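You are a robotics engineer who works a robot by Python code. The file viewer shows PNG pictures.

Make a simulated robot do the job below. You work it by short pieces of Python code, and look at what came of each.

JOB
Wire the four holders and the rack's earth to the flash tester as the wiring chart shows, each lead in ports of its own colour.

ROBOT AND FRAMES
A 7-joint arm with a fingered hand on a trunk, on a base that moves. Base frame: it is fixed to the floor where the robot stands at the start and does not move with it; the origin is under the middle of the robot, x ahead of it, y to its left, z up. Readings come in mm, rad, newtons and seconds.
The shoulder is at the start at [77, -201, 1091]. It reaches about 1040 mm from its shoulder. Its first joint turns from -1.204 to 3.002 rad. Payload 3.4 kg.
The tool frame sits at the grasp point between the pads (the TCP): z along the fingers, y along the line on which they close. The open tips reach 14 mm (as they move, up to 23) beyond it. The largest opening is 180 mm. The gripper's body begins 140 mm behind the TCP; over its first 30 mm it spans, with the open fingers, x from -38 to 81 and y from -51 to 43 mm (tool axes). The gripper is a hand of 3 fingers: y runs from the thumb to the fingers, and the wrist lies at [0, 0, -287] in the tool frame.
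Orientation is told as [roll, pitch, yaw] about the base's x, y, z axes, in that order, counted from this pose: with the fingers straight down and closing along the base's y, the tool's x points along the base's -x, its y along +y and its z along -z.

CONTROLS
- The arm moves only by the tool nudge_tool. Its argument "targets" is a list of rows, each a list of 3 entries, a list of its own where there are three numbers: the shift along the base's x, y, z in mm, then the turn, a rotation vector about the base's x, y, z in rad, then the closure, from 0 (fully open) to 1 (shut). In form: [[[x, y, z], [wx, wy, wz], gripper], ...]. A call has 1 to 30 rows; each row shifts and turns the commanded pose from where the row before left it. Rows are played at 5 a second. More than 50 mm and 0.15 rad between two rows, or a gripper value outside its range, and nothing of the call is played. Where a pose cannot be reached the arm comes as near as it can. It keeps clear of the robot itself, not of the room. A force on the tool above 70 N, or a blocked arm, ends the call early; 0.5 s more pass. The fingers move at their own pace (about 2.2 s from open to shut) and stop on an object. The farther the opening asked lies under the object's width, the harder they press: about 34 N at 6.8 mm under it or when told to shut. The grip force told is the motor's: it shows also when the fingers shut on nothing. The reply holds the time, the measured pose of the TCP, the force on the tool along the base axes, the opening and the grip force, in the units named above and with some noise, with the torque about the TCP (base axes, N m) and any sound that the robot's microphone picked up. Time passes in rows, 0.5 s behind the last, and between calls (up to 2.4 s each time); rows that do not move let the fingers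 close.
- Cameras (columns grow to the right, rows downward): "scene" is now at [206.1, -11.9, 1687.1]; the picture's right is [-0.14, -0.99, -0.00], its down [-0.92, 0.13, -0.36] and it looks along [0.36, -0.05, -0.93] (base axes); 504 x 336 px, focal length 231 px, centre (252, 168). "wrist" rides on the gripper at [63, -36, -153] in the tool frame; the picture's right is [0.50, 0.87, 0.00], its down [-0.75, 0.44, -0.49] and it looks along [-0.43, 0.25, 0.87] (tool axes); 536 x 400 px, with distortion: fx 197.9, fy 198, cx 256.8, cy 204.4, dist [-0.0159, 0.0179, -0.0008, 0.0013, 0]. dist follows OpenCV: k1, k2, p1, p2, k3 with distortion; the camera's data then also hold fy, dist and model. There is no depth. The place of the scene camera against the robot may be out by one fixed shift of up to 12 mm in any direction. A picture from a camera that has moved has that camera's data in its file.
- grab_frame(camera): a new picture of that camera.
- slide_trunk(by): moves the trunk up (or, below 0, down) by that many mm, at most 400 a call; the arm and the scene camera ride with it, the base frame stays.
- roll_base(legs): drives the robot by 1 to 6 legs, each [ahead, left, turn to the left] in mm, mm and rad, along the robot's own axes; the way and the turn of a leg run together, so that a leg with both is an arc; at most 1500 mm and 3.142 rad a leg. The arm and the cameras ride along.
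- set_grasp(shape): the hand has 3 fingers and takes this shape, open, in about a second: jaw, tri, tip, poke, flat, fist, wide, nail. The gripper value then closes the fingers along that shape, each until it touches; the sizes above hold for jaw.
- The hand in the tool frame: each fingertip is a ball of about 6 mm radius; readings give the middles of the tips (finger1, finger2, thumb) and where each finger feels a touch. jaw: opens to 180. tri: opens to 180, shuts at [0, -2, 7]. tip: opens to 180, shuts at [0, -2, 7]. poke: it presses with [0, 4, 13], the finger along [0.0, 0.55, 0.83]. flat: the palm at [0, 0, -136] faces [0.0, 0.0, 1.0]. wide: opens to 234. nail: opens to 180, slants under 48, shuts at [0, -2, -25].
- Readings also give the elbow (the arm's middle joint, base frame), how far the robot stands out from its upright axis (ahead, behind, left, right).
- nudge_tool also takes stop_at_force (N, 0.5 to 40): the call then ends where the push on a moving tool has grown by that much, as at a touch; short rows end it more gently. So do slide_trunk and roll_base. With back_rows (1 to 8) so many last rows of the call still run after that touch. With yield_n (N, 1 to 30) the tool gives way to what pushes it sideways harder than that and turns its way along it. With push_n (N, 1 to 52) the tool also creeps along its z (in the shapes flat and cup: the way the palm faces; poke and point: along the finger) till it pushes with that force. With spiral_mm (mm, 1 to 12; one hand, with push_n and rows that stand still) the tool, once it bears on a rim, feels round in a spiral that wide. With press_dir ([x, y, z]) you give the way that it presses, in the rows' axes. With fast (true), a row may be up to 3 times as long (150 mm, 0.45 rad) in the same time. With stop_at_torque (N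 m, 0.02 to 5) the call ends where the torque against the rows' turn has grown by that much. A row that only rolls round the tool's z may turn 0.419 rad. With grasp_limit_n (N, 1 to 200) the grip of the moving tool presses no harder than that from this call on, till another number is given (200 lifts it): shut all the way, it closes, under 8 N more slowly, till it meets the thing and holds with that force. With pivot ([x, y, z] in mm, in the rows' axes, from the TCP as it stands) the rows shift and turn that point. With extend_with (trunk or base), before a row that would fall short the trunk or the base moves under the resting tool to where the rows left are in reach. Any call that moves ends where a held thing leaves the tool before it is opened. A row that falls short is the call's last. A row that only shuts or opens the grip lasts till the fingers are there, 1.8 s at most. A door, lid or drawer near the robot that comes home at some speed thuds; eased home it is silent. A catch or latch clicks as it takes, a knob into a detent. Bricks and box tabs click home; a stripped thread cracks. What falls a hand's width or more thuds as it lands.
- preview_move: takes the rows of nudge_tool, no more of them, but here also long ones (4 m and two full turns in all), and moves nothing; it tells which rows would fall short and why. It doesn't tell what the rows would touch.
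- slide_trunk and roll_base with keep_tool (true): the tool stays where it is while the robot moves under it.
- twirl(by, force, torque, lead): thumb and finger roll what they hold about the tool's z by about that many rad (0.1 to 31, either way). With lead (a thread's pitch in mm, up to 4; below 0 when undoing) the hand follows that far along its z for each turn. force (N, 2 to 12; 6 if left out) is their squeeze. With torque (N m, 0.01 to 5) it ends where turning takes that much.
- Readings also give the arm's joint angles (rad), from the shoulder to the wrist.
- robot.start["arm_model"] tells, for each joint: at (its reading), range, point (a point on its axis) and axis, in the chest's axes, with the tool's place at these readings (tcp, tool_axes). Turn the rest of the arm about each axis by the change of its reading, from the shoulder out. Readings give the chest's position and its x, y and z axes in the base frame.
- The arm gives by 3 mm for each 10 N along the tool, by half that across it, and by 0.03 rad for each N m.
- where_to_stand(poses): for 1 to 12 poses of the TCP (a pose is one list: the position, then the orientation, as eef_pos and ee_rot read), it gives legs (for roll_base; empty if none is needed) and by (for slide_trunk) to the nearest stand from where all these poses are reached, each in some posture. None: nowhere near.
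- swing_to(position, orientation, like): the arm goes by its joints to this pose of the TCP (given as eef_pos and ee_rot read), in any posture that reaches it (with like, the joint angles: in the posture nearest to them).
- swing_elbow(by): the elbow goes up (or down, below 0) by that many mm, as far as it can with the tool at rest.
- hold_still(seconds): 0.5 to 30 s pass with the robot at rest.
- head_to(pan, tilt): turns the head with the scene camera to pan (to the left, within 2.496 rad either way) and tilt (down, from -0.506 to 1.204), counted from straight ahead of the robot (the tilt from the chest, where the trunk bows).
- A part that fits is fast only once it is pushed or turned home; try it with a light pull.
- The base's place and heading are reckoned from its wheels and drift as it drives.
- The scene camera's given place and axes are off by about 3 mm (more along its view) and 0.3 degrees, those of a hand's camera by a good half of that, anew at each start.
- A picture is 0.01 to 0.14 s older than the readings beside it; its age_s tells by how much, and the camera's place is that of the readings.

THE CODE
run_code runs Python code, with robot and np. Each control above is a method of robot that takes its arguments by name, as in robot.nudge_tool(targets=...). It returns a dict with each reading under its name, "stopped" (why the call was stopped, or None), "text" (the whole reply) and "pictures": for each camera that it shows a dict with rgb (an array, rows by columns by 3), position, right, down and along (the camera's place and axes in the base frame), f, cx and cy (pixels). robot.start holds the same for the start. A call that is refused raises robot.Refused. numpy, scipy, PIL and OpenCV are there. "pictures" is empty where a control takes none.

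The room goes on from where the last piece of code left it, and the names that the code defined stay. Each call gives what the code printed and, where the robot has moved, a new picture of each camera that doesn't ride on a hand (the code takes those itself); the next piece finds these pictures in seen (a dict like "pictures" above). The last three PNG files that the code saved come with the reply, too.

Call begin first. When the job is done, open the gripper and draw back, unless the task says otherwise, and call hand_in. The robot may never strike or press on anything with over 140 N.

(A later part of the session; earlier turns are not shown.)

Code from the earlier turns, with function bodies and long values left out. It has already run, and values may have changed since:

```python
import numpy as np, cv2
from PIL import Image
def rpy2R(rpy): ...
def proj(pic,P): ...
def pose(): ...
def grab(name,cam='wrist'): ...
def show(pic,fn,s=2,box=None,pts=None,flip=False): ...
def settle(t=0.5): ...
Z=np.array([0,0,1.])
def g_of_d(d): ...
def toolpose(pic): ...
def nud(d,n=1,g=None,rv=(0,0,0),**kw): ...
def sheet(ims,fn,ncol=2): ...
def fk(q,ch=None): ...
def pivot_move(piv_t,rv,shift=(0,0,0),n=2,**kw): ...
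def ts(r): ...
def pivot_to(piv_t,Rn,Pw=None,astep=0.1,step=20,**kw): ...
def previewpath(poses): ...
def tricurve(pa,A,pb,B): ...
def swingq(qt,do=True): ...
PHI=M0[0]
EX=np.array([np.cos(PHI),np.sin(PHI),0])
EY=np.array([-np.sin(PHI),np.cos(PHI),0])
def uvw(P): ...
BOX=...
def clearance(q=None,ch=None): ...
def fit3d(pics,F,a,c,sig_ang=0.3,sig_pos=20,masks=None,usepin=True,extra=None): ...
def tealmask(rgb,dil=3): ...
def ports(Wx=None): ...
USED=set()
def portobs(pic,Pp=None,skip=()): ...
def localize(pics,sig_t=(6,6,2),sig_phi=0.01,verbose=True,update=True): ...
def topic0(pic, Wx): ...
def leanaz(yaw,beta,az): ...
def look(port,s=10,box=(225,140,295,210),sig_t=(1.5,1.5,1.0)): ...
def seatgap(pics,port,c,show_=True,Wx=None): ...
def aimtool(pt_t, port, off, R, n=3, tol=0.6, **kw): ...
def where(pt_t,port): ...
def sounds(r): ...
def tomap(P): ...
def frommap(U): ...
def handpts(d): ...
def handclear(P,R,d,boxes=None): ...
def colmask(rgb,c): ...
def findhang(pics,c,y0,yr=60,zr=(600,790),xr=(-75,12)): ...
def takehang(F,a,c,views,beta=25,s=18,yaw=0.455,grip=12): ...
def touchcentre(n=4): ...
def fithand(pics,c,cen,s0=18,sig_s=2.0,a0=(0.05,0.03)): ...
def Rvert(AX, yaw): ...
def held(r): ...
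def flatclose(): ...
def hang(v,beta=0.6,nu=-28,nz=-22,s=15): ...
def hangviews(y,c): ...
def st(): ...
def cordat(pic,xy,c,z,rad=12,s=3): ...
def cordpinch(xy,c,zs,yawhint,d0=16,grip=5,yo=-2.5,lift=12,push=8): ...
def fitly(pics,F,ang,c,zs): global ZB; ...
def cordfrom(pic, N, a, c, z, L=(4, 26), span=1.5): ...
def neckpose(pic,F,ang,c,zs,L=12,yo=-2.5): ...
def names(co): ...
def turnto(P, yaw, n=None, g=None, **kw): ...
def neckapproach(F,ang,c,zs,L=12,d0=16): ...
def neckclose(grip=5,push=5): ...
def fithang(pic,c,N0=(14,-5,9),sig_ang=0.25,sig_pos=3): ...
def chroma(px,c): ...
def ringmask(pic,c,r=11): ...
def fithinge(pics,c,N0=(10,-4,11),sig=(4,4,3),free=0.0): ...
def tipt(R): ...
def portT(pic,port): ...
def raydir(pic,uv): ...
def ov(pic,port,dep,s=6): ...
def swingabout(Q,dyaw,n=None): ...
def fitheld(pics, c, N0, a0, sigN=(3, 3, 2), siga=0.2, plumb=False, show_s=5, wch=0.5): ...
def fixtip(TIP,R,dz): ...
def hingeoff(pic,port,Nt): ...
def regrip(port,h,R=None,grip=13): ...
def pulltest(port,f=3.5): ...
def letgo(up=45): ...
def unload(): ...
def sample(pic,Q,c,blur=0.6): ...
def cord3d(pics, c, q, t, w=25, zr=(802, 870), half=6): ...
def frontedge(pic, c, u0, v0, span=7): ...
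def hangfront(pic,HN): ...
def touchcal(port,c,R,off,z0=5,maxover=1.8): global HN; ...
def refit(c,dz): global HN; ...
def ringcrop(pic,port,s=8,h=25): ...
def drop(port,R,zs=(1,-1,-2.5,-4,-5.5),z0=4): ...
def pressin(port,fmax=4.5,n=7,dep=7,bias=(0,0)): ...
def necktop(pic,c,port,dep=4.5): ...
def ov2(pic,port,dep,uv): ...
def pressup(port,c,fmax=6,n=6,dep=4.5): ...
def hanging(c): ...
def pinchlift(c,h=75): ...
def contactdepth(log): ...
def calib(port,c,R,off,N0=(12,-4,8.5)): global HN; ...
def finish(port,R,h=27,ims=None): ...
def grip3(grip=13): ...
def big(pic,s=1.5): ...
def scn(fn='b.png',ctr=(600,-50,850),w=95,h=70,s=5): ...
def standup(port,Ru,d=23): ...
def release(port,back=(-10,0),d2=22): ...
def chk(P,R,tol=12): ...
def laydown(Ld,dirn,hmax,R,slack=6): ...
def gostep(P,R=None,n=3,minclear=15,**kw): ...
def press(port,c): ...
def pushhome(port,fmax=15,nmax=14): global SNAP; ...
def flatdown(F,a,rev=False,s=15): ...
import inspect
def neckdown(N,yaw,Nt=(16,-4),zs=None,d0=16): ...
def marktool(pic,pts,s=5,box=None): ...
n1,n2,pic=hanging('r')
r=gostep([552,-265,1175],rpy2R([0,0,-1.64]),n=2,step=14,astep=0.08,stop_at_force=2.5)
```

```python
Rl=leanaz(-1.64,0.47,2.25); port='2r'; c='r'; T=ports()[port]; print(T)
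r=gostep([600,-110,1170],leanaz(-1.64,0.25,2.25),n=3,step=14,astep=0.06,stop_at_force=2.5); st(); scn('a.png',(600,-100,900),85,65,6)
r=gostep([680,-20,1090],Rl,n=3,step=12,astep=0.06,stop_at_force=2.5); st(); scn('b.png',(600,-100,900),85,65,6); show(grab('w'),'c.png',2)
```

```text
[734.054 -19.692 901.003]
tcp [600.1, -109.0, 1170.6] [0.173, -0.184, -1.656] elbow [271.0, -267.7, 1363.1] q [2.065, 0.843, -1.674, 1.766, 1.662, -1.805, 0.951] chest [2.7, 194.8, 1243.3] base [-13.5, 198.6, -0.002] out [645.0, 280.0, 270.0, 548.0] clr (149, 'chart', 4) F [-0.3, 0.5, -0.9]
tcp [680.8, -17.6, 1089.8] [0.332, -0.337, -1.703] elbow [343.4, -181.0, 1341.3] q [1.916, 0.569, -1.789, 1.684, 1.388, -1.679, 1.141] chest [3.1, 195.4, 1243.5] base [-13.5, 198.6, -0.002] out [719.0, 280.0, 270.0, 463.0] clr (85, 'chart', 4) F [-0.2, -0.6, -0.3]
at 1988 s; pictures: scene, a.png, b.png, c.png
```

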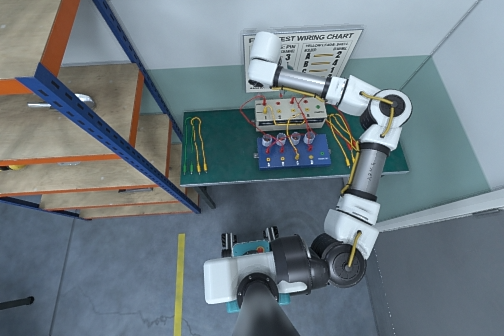

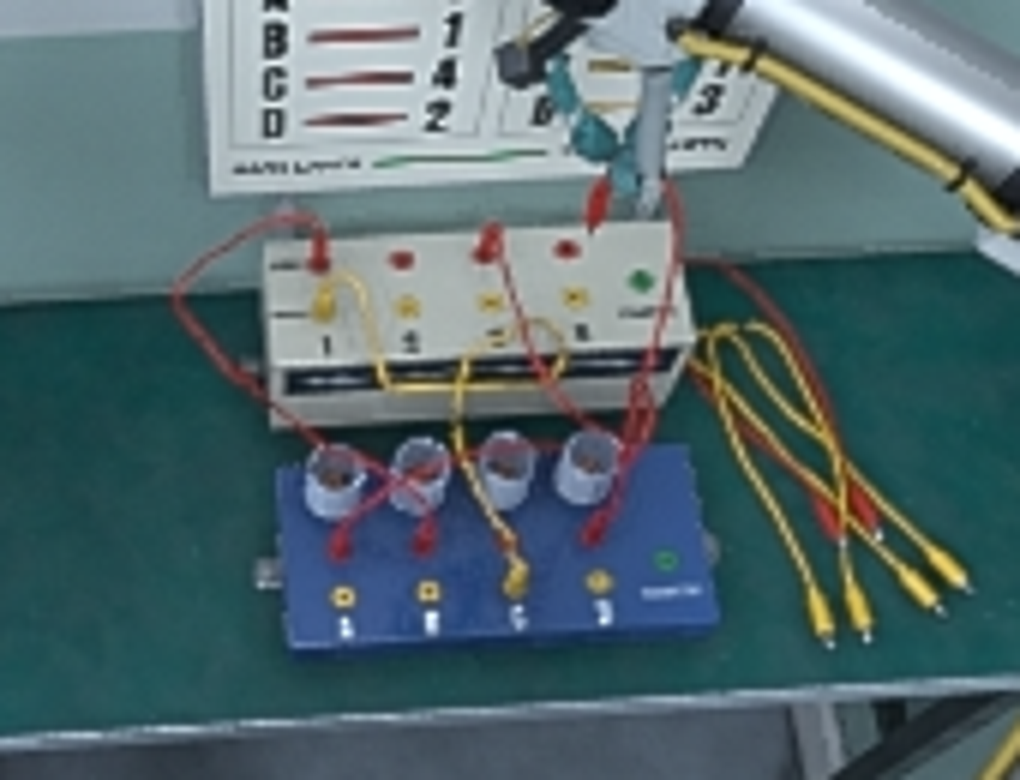

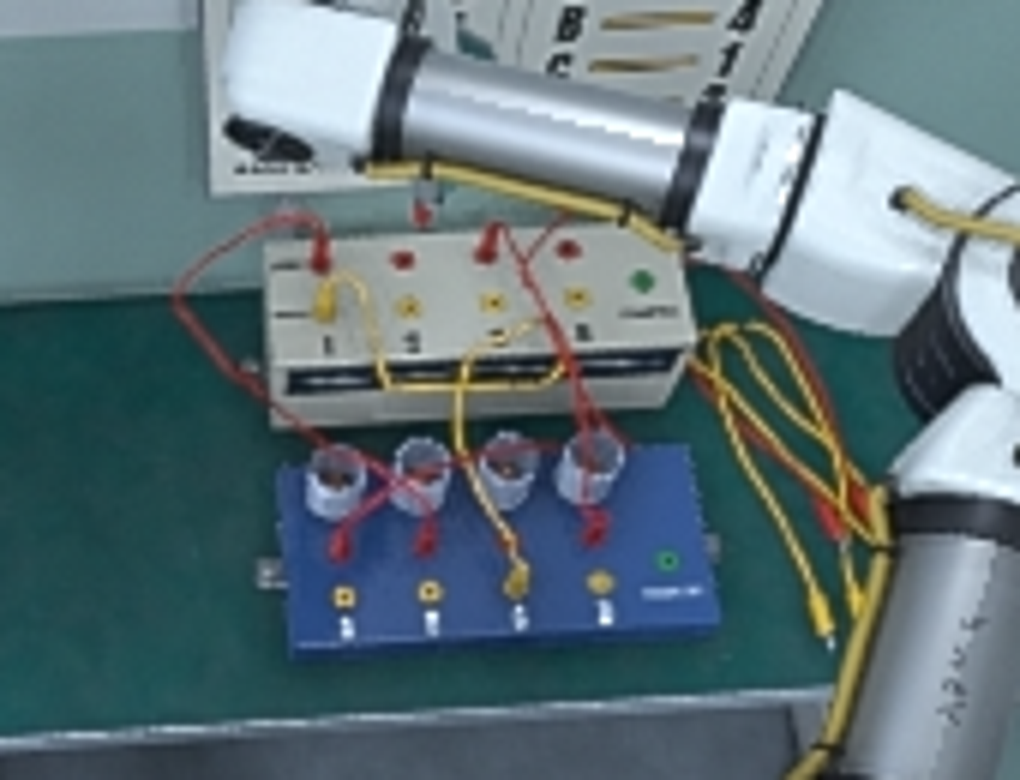

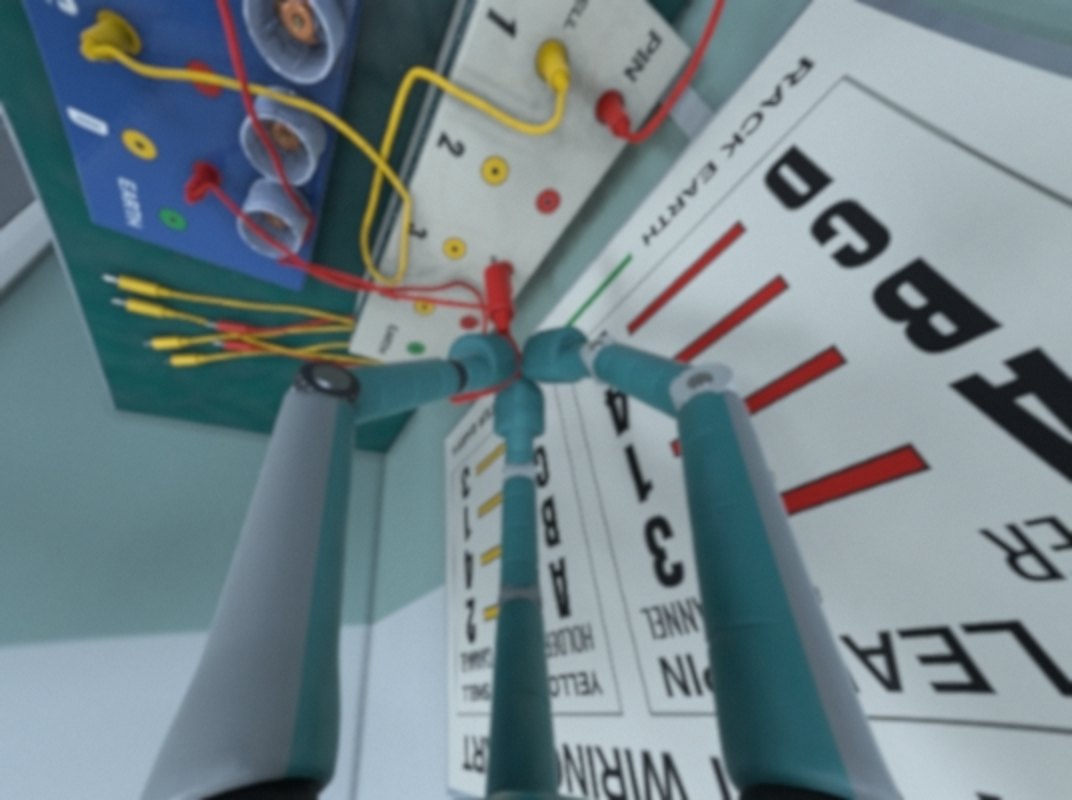

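```python
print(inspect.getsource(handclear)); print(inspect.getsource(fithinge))
localize([grab('q')]); T=ports()[port]
HN=np.array([13.5,-13,8.5]); pic=grab('q'); x,e,ims=fithinge([pic],c,N0=HN,sig=(6,6,0.02)); print(x.round(1),e); HN=x[:3].copy()
sheet([cv2.resize(i,(450,450)) for i in ims],'a.png',1)
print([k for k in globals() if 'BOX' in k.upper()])
```

```text
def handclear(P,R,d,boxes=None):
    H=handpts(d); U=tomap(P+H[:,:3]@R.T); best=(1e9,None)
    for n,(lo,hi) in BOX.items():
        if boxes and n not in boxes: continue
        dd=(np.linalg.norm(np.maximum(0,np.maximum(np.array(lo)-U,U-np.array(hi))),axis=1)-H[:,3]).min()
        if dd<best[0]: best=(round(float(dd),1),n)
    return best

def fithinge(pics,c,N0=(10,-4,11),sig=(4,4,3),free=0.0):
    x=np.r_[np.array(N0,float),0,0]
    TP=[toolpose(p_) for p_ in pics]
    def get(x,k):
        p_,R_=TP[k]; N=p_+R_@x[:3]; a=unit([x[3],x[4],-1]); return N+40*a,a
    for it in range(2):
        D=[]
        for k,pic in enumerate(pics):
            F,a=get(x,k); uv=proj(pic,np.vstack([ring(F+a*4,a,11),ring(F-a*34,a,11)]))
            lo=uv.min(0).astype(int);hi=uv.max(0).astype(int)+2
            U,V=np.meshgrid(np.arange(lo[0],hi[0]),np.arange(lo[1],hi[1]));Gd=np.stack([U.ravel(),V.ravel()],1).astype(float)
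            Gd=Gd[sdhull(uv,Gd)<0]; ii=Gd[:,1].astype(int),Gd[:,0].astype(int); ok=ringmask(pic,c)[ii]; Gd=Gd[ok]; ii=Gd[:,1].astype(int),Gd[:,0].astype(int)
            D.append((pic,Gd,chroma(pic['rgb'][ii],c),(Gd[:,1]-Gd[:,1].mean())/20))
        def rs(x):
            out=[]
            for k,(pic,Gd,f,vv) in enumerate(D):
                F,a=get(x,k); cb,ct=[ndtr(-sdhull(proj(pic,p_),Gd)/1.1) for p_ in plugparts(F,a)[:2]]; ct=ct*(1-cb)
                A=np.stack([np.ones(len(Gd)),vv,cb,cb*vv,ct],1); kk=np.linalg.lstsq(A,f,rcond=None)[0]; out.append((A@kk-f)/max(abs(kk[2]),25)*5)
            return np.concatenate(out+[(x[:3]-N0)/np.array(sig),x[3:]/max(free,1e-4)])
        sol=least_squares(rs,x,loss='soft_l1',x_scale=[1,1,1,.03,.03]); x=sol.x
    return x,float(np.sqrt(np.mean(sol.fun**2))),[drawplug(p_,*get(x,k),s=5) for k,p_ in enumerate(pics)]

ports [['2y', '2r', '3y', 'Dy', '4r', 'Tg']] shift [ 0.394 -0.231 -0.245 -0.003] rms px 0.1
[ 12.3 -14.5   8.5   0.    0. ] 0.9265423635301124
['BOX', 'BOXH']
at 1988 s; pictures: a.png
```

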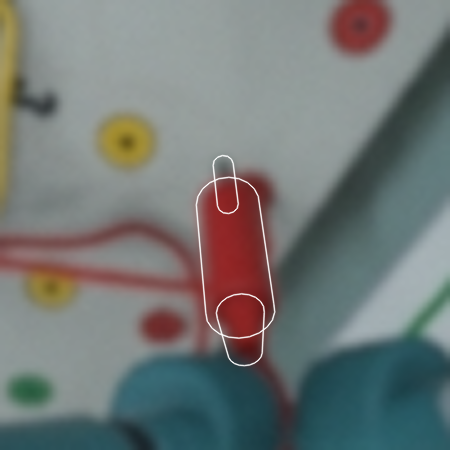

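```python
print(BOX)
for yaw,b,az in [(-1.64,0.47,2.25),(-1.64,0.47,2.6),(-1.4,0.47,2.4),(-1.2,0.47,2.6),(-1.9,0.47,2.2),(-1.64,0.55,2.4)]:
    R_=leanaz(yaw,b,az)
    print(yaw,b,az,[handclear(T+Z*50-R_@h_,R_,7,['chart']) for h_ in (np.array([13,-5,8.5]),HN)], (R_@HN).round(1))
```

```text
{'bench': ([374, -585, 770], [790, 510, 801]), 'rack': ([540, -130, 800], [590, 125, 892]), 'tester': ([643, -190, 800], [762, 140, 901]), 'chart': ([765.5, -260, 948], [800, 190, 1260]), 'wall': ([790, -2000, 0], [900, 2000, 2500]), 'shelf': ([390, 562, 0], [800, 1500, 2000]), 'sidewall': ([-900, -700, 0], [900, -600, 2500]), 'rackbody': ([425, -200, 800], [600, 138, 837])}
-1.64 0.47 2.25 [(11.5, 'chart'), (2.4, 'chart')] [ -9.9   8.7 -16.1]
-1.64 0.47 2.6 [(15.2, 'chart'), (6.5, 'chart')] [ -8.6  10.2 -16. ]
-1.4 0.47 2.4 [(7.4, 'chart'), (-1.2, 'chart')] [-12.    5.7 -16. ]
-1.2 0.47 2.6 [(2.8, 'chart'), (-5.0, 'chart')] [-12.9   3.2 -16. ]
-1.9 0.47 2.2 [(2.9, 'chart'), (-5.9, 'chart')] [ -6.3  11.5 -16.1]
-1.64 0.55 2.4 [(15.4, 'chart'), (6.7, 'chart')] [ -8.3   8.4 -17.2]
at 1988 s; pictures: none, as the robot has not moved
```

```python
def plugclear(P,R,d,h=60):
    H=handpts(d); Q=P+H[:,:3]@R.T; best=(1e9,None); Pp=ports()
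    for n in USED:
        T_=Pp[n]; zc=np.clip(Q[:,2],T_[2],T_[2]+h); dd=(np.linalg.norm(Q-np.c_[np.full(len(Q),T_[0]),np.full(len(Q),T_[1]),zc],axis=1)-H[:,3]-6.5).min()
        if dd<best[0]: best=(round(float(dd),1),n)
    return best
Rl=leanaz(-1.64,0.55,2.55); off=-EY*20-EX*14
for P_ in (T+Z*46-Rl@HN,T+Z*54+off-Rl@HN): print(handclear(P_,Rl,7,['chart']),plugclear(P_,Rl,7))
r=gostep(T+off+Z*110-Rl@HN,Rl,n=2,step=10,astep=0.05,stop_at_force=2.5); localize([grab('q')]); T=ports()[port]
r=gostep(T+off+Z*76-Rl@HN,Rl,n=1,step=8,stop_at_force=2.5); st(); show(grab('w'),'c.png',2)
```

```text
(7.9, 'chart') (35.7, '3r')
(21.9, 'chart') (20.8, '3r')
ports [['2y', '2r', '3y']] shift [ 0.547 -0.362 -0.369 -0.001] rms px 0.06
tcp [726.7, -48.6, 994.4] [0.491, -0.257, -1.707] elbow [337.0, -217.3, 1284.5] q [1.815, 0.667, -1.904, 1.73, 1.134, -1.396, 1.206] chest [6.1, 195.1, 1231.5] base [-13.5, 198.6, -0.002] out [763.0, 280.0, 270.0, 501.0] clr (59, 'chart', 4) F [-0.8, 0.0, 0.2]
at 1995 s; pictures: scene, c.png
```

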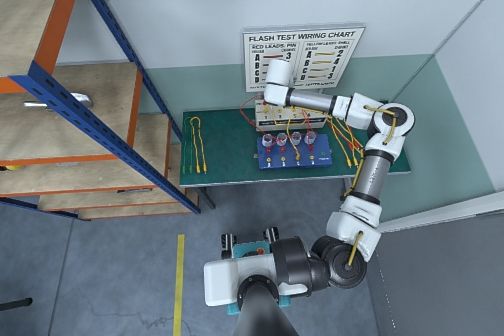

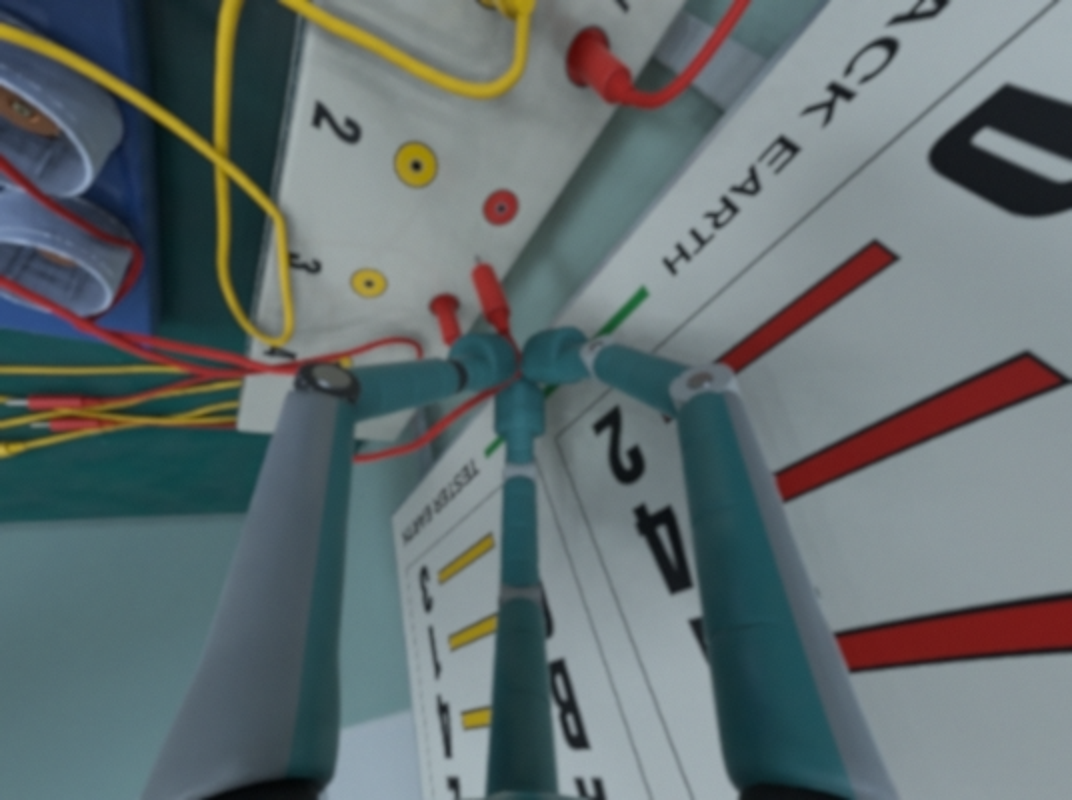

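```python
ims=calib(port,c,Rl,off,N0=tuple(HN)); sheet([cv2.resize(i,(400,400)) for i in ims],'a.png',3)
r,d,pic,im2=drop(port,Rl); sheet([cv2.resize(i,(300,300)) for i in im2],'b.png',3); st()
```

```text
hinge [ 12.4 -13.5   8.5] 0.56
model 241.1 131.3 seen [242.  131.6]
[ 0.4   0.34  0.5  -0.1 ]
[-0.4   0.68  1.    0.5 ]
contact at 0.4
hinge [ 12.3 -13.5   9.4] -> [ 12.3 -13.5   9.4] 0.55
[-0.11  0.37  4.27]
[-0.86 -1.23 -0.46] [-0.3, 0.2, 0.2]
[-0.53 -1.18  0.05] [0.5, 0.0, 0.0]
[ 1.14 -0.63 -2.42] [1.1, 0.0, -0.2]
[ 0.07  0.66 -4.46] [-0.3, -0.2, 0.5]
[ 0.26  0.89 -4.94] [0.0, -0.1, 0.6]
tcp [739.5, -30.3, 966.6] [0.489, -0.257, -1.708] elbow [350.4, -196.8, 1271.7] q [1.768, 0.611, -1.915, 1.67, 1.108, -1.365, 1.227] chest [5.8, 194.2, 1230.4] base [-13.5, 198.6, -0.002] out [775.0, 280.0, 270.0, 483.0] clr (48, 'chart', 4) F [0.0, -0.1, 0.6]
at 2014 s; pictures: scene, a.png, b.png
```

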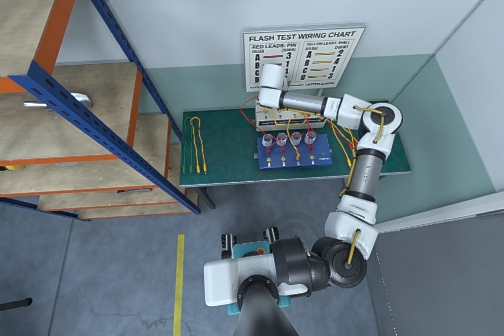

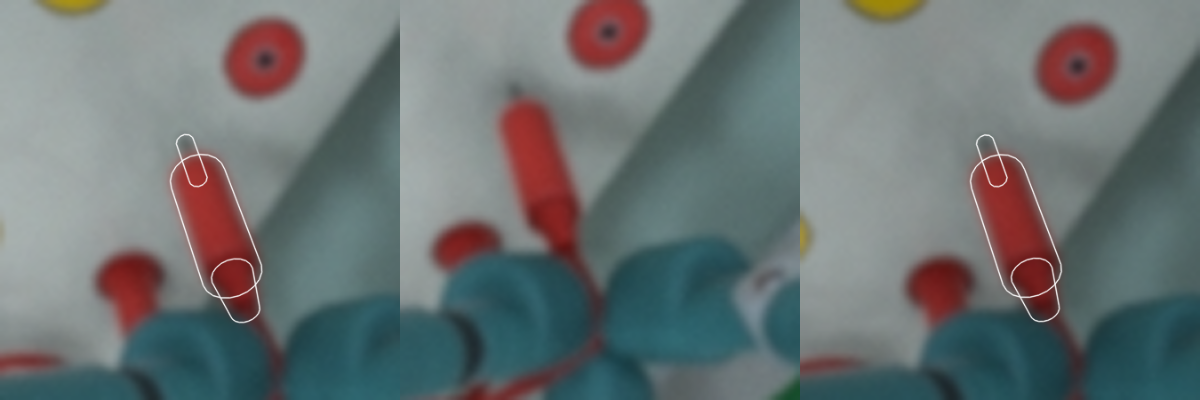

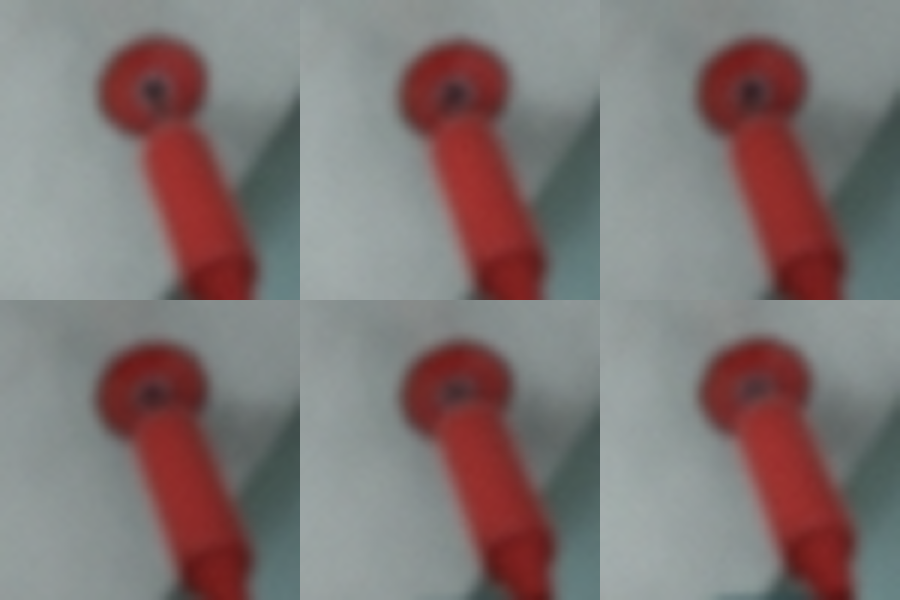

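```python
r,ims,ok=press(port,c); print(ok); sheet([cv2.resize(i,(450,450)) for i in ims],'a.png',3); st(); print(handclear(*pose(),7,['chart']))
```

```text
[-0.4  0.6 -6.9] [-0.1, 0.2, -0.3] None
[ -0.4   0.1 -10. ] [-0.1, 0.4, 1.3] None
[  0.7  -0.2 -13.8] [0.7, 0.8, -0.1] None
0 off [ 4.2 -0. ] h 57.5 [0.7, 0.8, -0.1] None
1 off [-0.3 -0. ] h 55.9 [-0.3, 0.6, 1.3] None
2 off [-0.9  1.8] h 53.5 [-0.7, 0.5, 1.5] None
3 off [-1.1  1.9] h 51.9 [0.3, 0.3, 0.9] None
4 off [0.4 0.3] h 51.4 [0.1, 0.7, 1.4] None
5 off [ 1.2 -0.5] h 49.9 [-0.4, 0.5, 1.0] None
6 off [-0.  -2.2] h 46.2 [-0.6, 0.4, 1.7] None
0 off [ 1.3 -3.7] h 46.2 [-0.6, 0.4, 1.7] None
1 off [-1.3 -0.5] h 44.8 [0.2, -0.1, 1.0] None
2 off [1.3 0.5] h 44.3 [0.6, 0.0, 1.4] None
3 off [ 1.6 -1. ] h 41.7 [0.4, 0.9, 2.3] [[9.5, 2.6, 2.1], None, [3.5, -5.8, 4.1]]
4 off [-0.5  1.2] h 41.1 [0.7, -0.4, 4.1] [[8.8, 2.2, 1.8], None, [4.1, -6.0, 3.8]]
True
tcp [733.4, -30.1, 941.1] [0.488, -0.26, -1.708] elbow [349.4, -200.6, 1256.9] q [1.724, 0.618, -1.918, 1.682, 1.063, -1.351, 1.257] chest [6.0, 195.0, 1229.8] base [-13.5, 198.6, -0.002] out [770.0, 280.0, 270.0, 485.0] clr (53, 'chart', 4) F [0.7, -0.4, 4.1]
(17.2, 'chart')
at 2035 s; pictures: scene, a.png
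```

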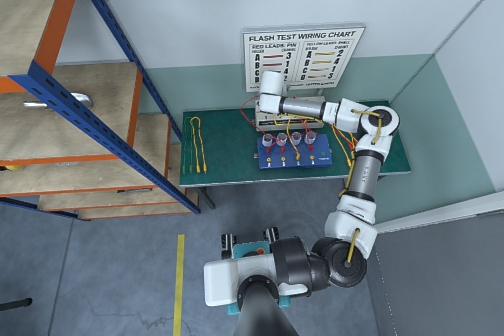

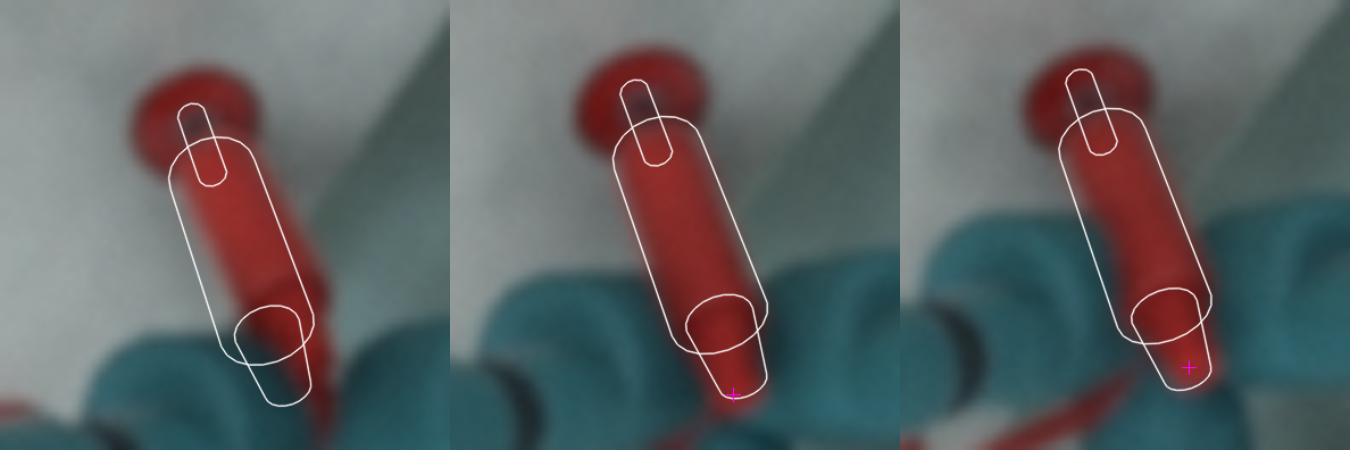

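```python
r,pic,im3=pressup(port,c,n=2,dep=6,fmax=5.5)
Ru=leanaz(-1.64,0.22,np.pi+PHI)
pic,im2=standup(port,Ru,d=18); sheet([cv2.resize(i,(450,450)) for i in [im3[-1]]+im2],'a.png',3); st(); show(pic,'b.png',2)
```

```text
0 off [-0.5  1.2] h 41.1 [0.7, -0.4, 4.1] [[8.8, 2.2, 1.8], None, [4.1, -6.0, 3.8]]
1 off [ 0.5 -2. ] h 40.2 [-0.6, -1.1, 3.9] [[9.3, 3.9, 1.9], None, [4.1, -5.4, 4.6]]
2 off [-0.1  0.2] h 38.9 [-0.7, -1.4, 3.7] [[9.0, 2.1, 2.3], None, [3.9, -6.3, 3.7]]
[-0.5, 0.1, 0.3] None
tcp [733.0, -21.8, 952.9] [0.222, -0.001, -1.638] elbow [351.0, -198.2, 1260.3] q [1.737, 0.621, -1.765, 1.445, 1.503, -1.319, 0.904] chest [6.7, 195.8, 1227.8] base [-13.4, 198.6, -0.002] out [776.0, 280.0, 270.0, 483.0] clr (19, 'chart', 4) F [-0.5, 0.1, 0.3]
at 2043 s; pictures: scene, a.png, b.png
```

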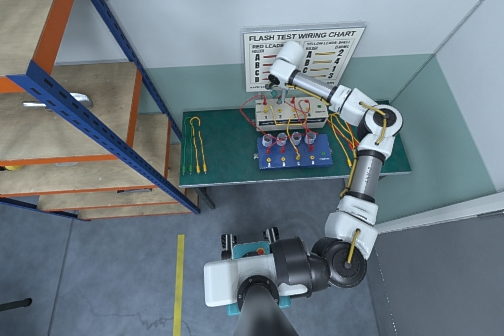

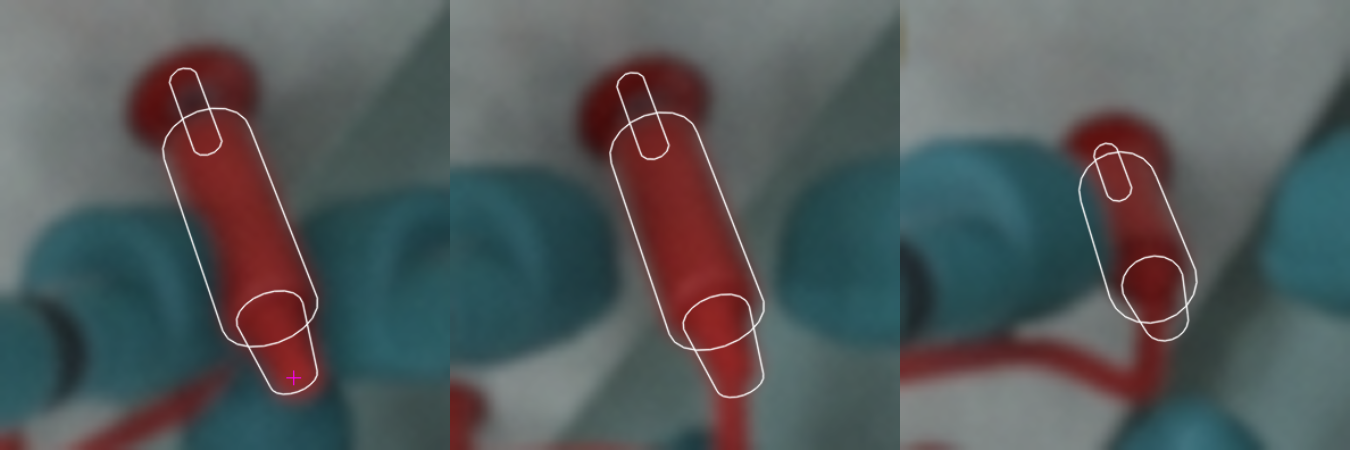

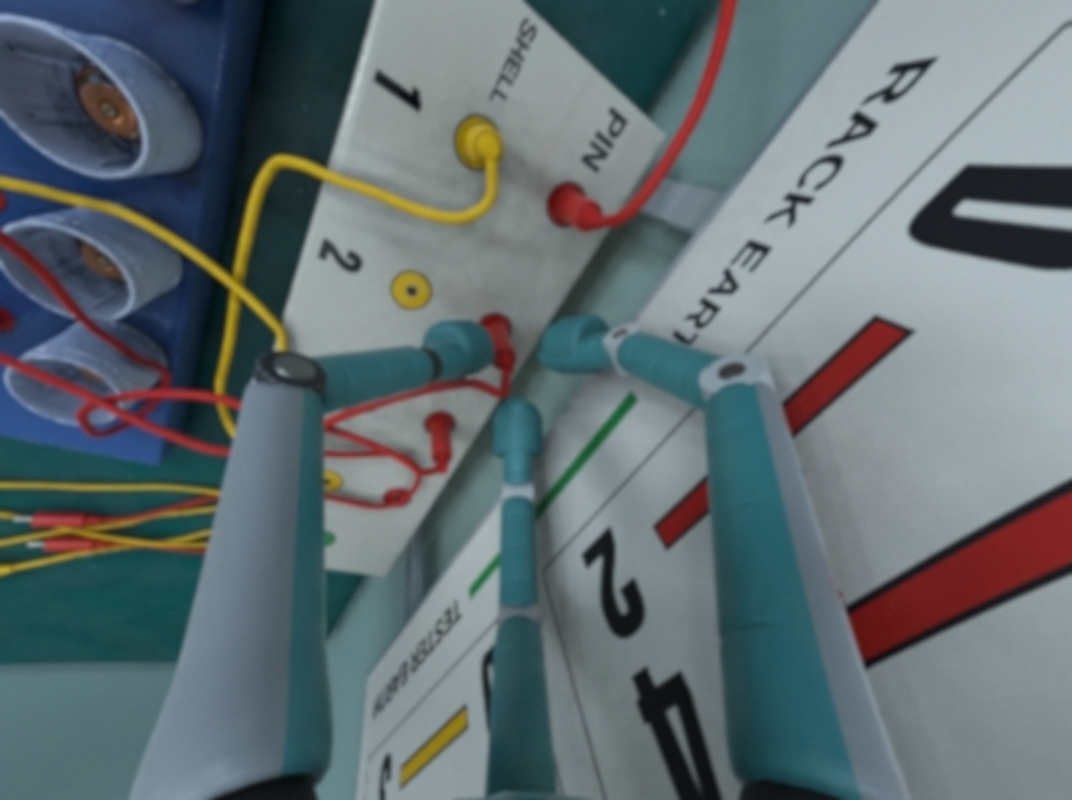

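```python
SNAP=False; ok,ims=finish(port,Ru,h=27); print(ok,SNAP); sheet([cv2.resize(i,(400,400)) for i in ims],'a.png',3); st()
```

```text
[-0.5  0.1  0. ] [0.4, -0.1, 0.9]
F [-0.9, 0.2, -0.2] w 8.4 gf 10.2 tips [[9, 5, 7], [-9, 5, 7], [0, -9, 7]] touch [[4.7, 3.1, 7.3], [-5.1, 2.8, 6.8], [0.2, -6.5, 8.2]] 
start [-0.8  0.5 26.4] [-0.8, 0.0, 0.6]
26.0/4.4 24.4/5.0 22.4/8.2 22.6/9.1 20.9/10.3 17.1/9.8* 16.7/12.3 15.2/15.7 snap True side [-0.4, -1.0] [-1.2  0.4]
True True
tcp [731.5, -22.4, 922.7] [0.229, 0.003, -1.639] elbow [348.0, -199.0, 1247.2] q [1.677, 0.625, -1.78, 1.45, 1.459, -1.265, 0.922] chest [3.8, 194.6, 1233.9] base [-13.5, 198.6, -0.002] out [770.0, 280.0, 270.0, 485.0] clr (23, 'chart', 4) F [-0.4, -1.0, 15.7]
at 2064 s; pictures: scene, a.png
```

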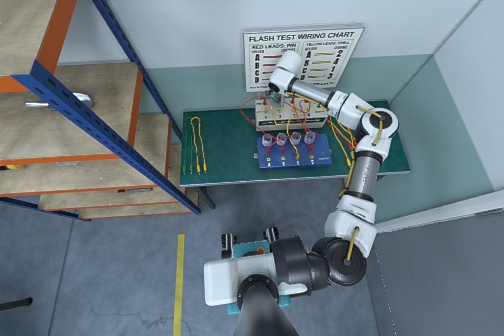

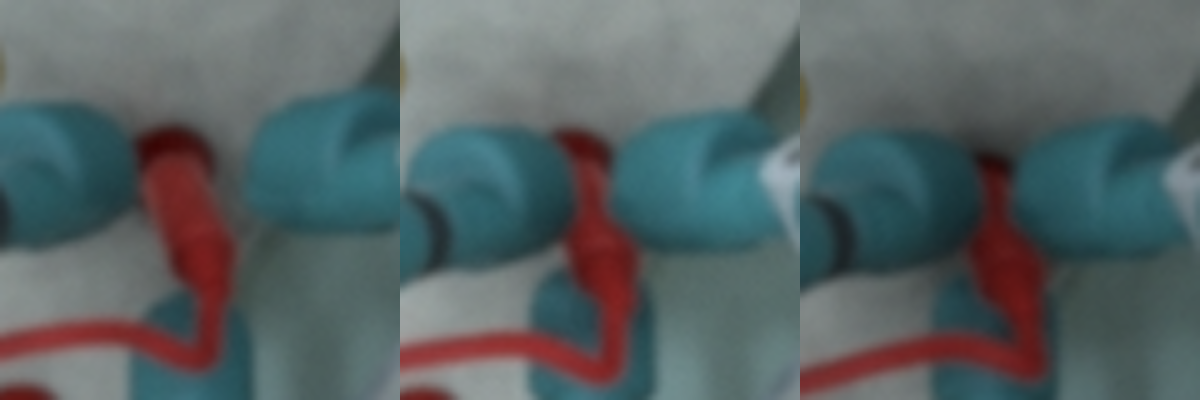

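```python
r=release(port,back=(-15,0),d2=18); pic=grab('w'); show(pic,'b.png',2); sheet(seatgap([pic],port,c),'a.png',2); st()
```

```text
[0.1, -1.0, -0.1] 
[0.2, -0.5, 0.2] 
[-0.4, 0.1, -0.6] 
tcp [707.3, -20.6, 1006.4] [0.223, 0.001, -1.64] elbow [334.5, -216.5, 1283.7] q [1.792, 0.677, -1.724, 1.557, 1.527, -1.401, 0.949] chest [5.7, 195.0, 1234.1] base [-13.4, 198.6, -0.002] out [749.0, 280.0, 270.0, 500.0] clr (45, 'chart', 4) F [-0.4, 0.1, -0.6]
at 2074 s; pictures: scene, b.png, a.png
```

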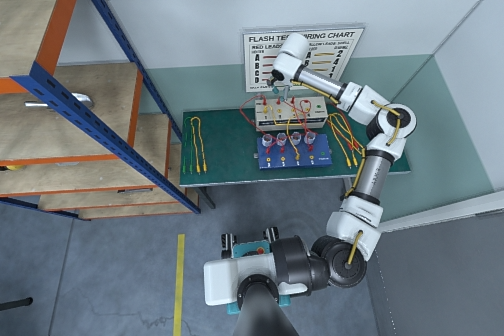

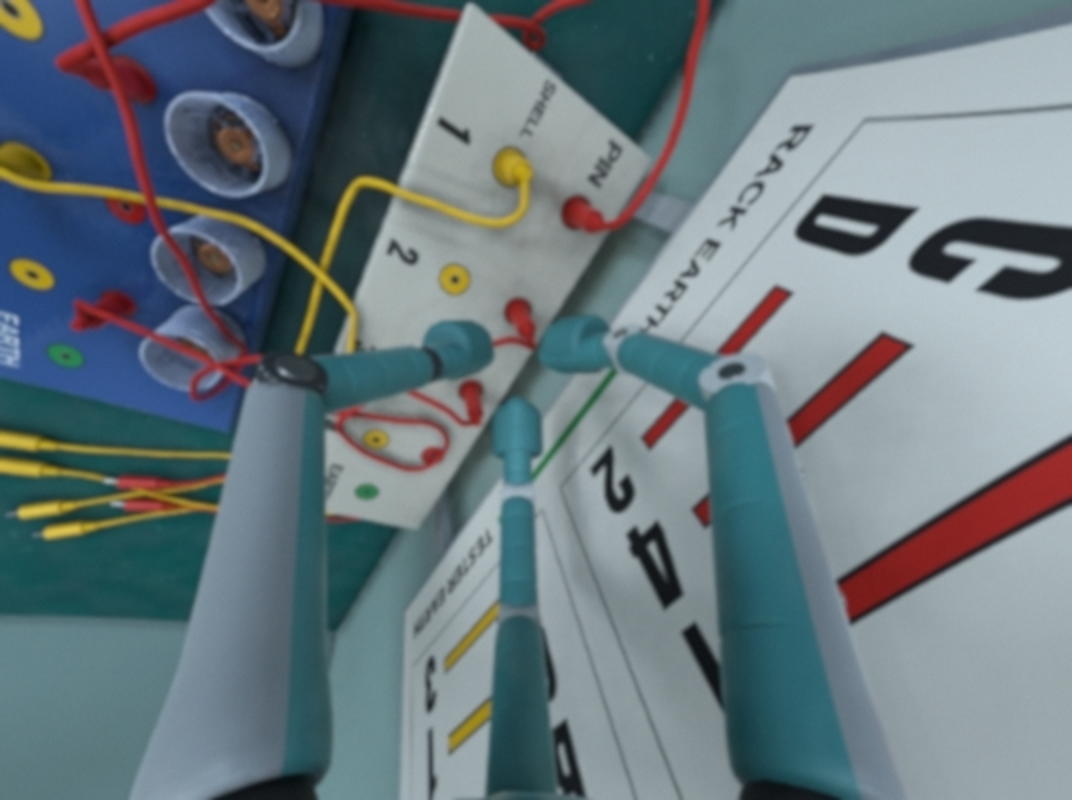

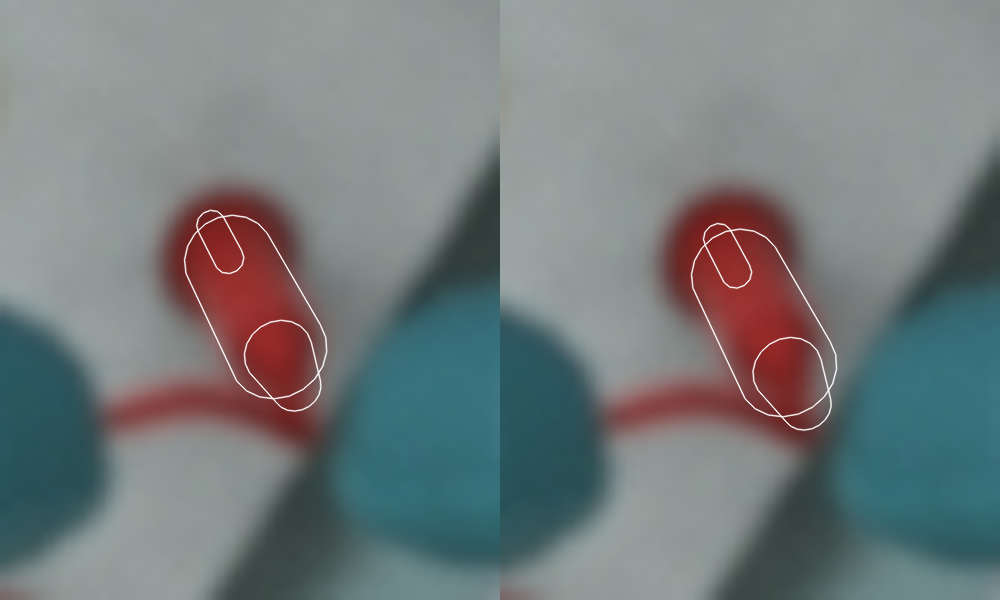

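```python
r=gostep([640,-90,1060],leanaz(-1.64,0.1,np.pi),n=2,step=25,g=g_of_d(45)); p1=grab('w1'); show(p1,'a.png',2)
r=gostep([600,-250,1040],leanaz(-1.64,0.0,np.pi),n=2,step=25); p2=grab('w2'); show(p2,'b.png',2); scn('c.png',(600,-100,900),75,55,7); st()
```

```text
tcp [598.1, -253.7, 1039.0] [0.0, -0.006, -1.643] elbow [235.3, -318.3, 1288.3] q [1.845, 1.04, -1.672, 1.515, 1.672, -1.681, 0.543] chest [3.5, 192.0, 1239.7] base [-13.5, 198.5, -0.002] out [664.0, 280.0, 270.0, 595.0] clr (97, 'chart', 3) F [-0.1, -0.1, -0.1]
at 2079 s; pictures: scene, a.png, b.png, c.png
```

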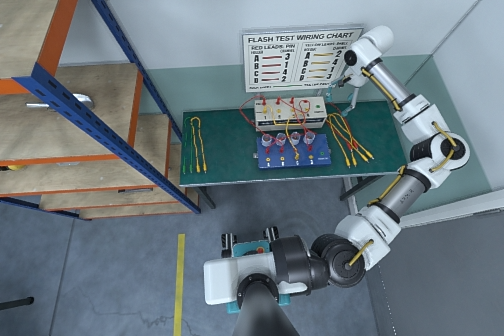

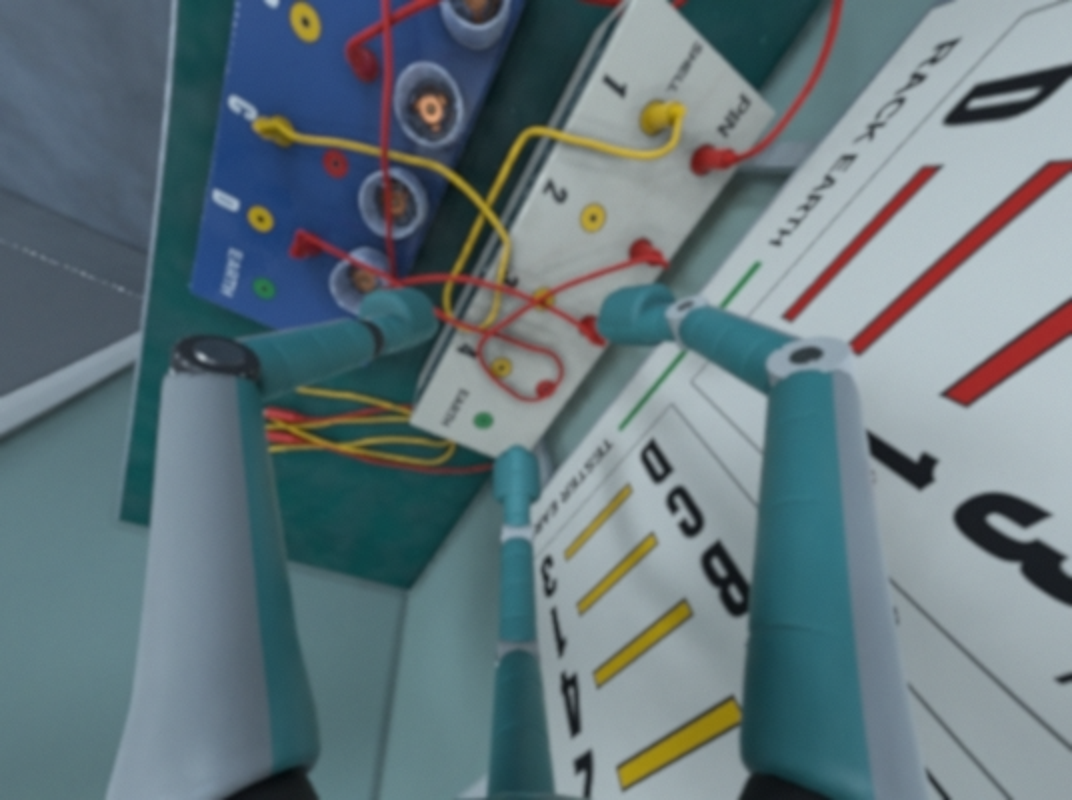

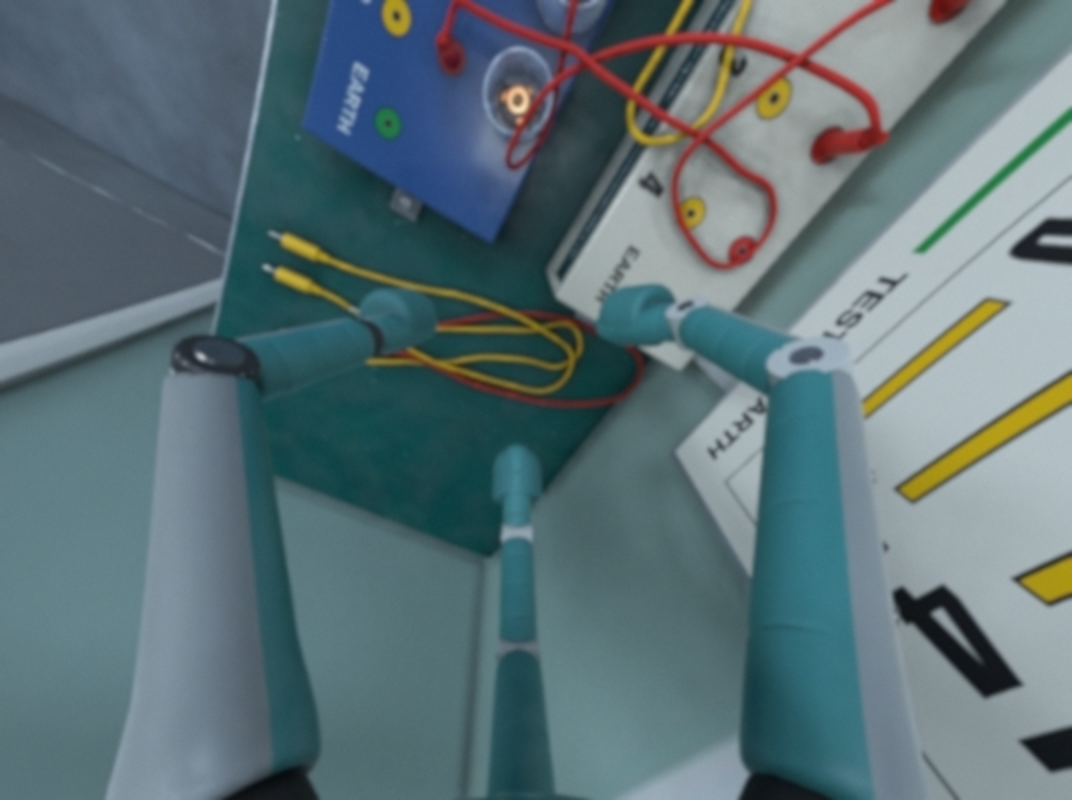

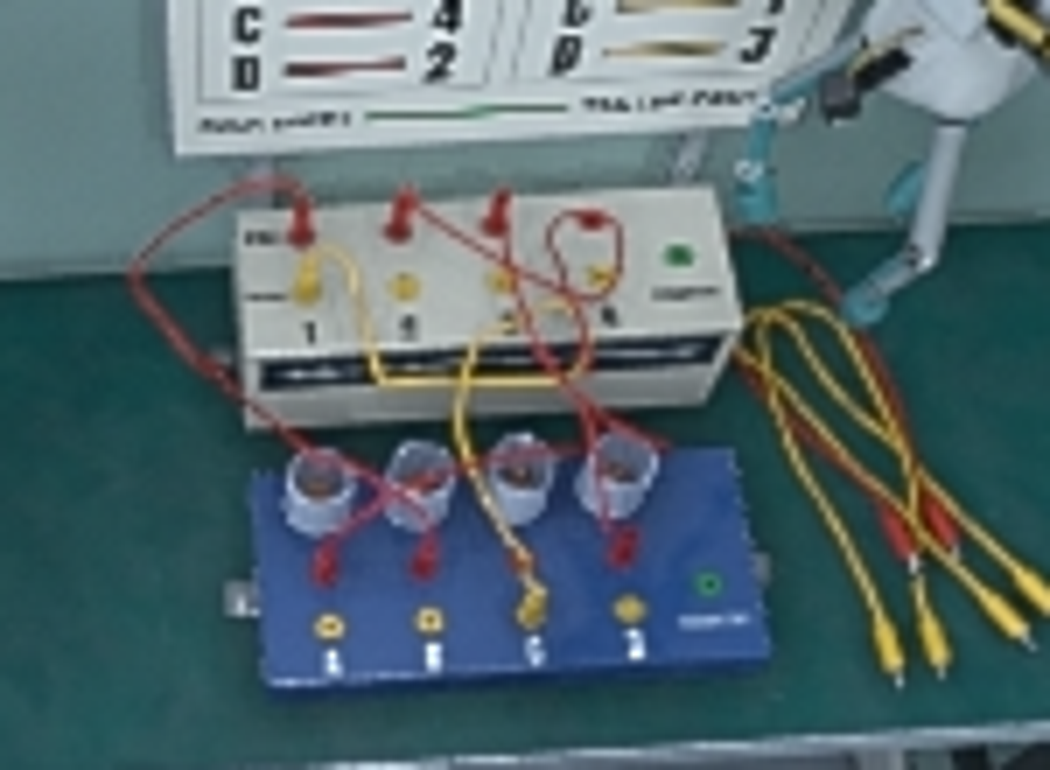

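```python
def handmask(pic,d):
    H=handpts(d); P_,R_=toolpose(pic); Q=P_+H[:,:3]@R_.T; uv=proj(pic,Q); dist=np.linalg.norm(Q-pic['position'],axis=1); m=np.zeros(pic['rgb'].shape[:2],np.uint8)
    fw=(Q-pic['position'])@pic['along']
    for (u,v),r_,ds,f_ in zip(uv,H[:,3],dist,fw):
        if f_>25 and abs(u)<2000 and abs(v)<2000: cv2.circle(m,(int(u),int(v)),int(198*(r_+4)/f_+2),1,-1)
    return m>0
def voxels(pics,masks,xr,yr,zr,c,s=2.0,thr=None):
    X,Y,Zz=np.meshgrid(np.arange(*xr,s),np.arange(*yr,s),np.arange(*zr,s),indexing='ij'); Q=np.stack([X.ravel(),Y.ravel(),Zz.ravel()],1)
    keep=np.ones(len(Q),bool); cnt=np.zeros(len(Q),int); miss=np.zeros(len(Q),int)
    for pic,m in zip(pics,masks):
        px=pic['rgb'].astype(np.float32); s_=px.sum(-1)+30
        red=(px[...,0]-px[...,1])/s_>0.13; yel=((np.minimum(px[...,0],px[...,1])-px[...,2])/s_>0.13)
        f=red&~yel if c=='r' else yel; other=yel if c=='r' else red
        idx=np.where(keep)[0]; uv=np.round(proj(pic,Q[idx])).astype(int); fw=(Q[idx]-pic['position'])@pic['along']; h_,w_=f.shape
        ins=(uv[:,0]>=0)&(uv[:,0]<w_)&(uv[:,1]>=0)&(uv[:,1]<h_)&(fw>20); u=np.clip(uv[:,0],0,w_-1); v=np.clip(uv[:,1],0,h_-1)
        vis=ins&~m[v,u]&~(other[v,u]&~f[v,u]); hit=vis&f[v,u]; cnt[idx]+=hit; miss[idx]+=vis&~hit; keep[idx]=miss[idx]<=0
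    return Q[keep&(cnt>=min(3,len(pics)))]
def topmap(sets,xr,yr,fn,s=3.2,z0=840,z1=990):
    import matplotlib; matplotlib.use('Agg'); import matplotlib.pyplot as plt
    f,ax=plt.subplots(figsize=(12,10),dpi=90)
    for Q,mk in sets:
        Q=Q[np.argsort(Q[:,2])]; sc=ax.scatter(Q[:,1],Q[:,0],c=Q[:,2],cmap='turbo',vmin=z0,vmax=z1,s=14,marker=mk)
    for n,T_ in ports().items(): ax.add_patch(plt.Circle((T_[1],T_[0]),9,fill=False,color='k')); ax.text(T_[1]-10,T_[0]-14,n)
    ax.set_xlim(yr[1],yr[0]); ax.set_ylim(*xr); ax.set_aspect('equal'); ax.grid(alpha=.3); f.colorbar(sc,shrink=.7); f.tight_layout(); f.savefig(fn); plt.close(f)
VP=[p2,p1]
for P_,R_ in [([560,-200,1030],leanaz(-1.64,0.35,-2.6)),([600,-140,1020],leanaz(-2.6,0.3,np.pi)),([640,-100,1030],leanaz(-3.1,0.25,np.pi))]:
    print(handclear(np.array(P_,float),R_,45)); gostep(P_,R_,n=2,step=25); settle(0.5); VP.append(grab('v'))
MS=[handmask(p_,45) for p_ in VP]
sheet([np.where(m[...,None],p_['rgb']//2,p_['rgb']) for p_,m in zip(VP,MS)],'a.png',3)
try:
    Qr=voxels(VP,MS,(470,770),(-240,110),(840,1000),'r'); Qy=voxels(VP,MS,(470,770),(-240,110),(840,1000),'y'); print(len(Qr),len(Qy)); topmap([(Qy,'x'),(Qr,'o')],(460,770),(-240,110),'b.png')
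except Exception as e: print(repr(e))
st()
```

```text
(114.2, 'rack')
(93.9, 'chart')
(59.8, 'chart')
10767 7116
ModuleNotFoundError("No module named 'matplotlib'")
tcp [642.3, -99.5, 1028.8] [0.016, 0.244, -3.098] elbow [265.8, -296.7, 1263.0] q [1.744, 0.955, -1.566, 1.822, 1.475, -1.506, 2.395] chest [4.8, 193.4, 1232.7] base [-13.4, 198.6, -0.002] out [715.0, 280.0, 270.0, 575.0] clr (110, 'chart', 4) F [-0.5, -1.3, -0.4]
at 2088 s; pictures: scene, a.png
```

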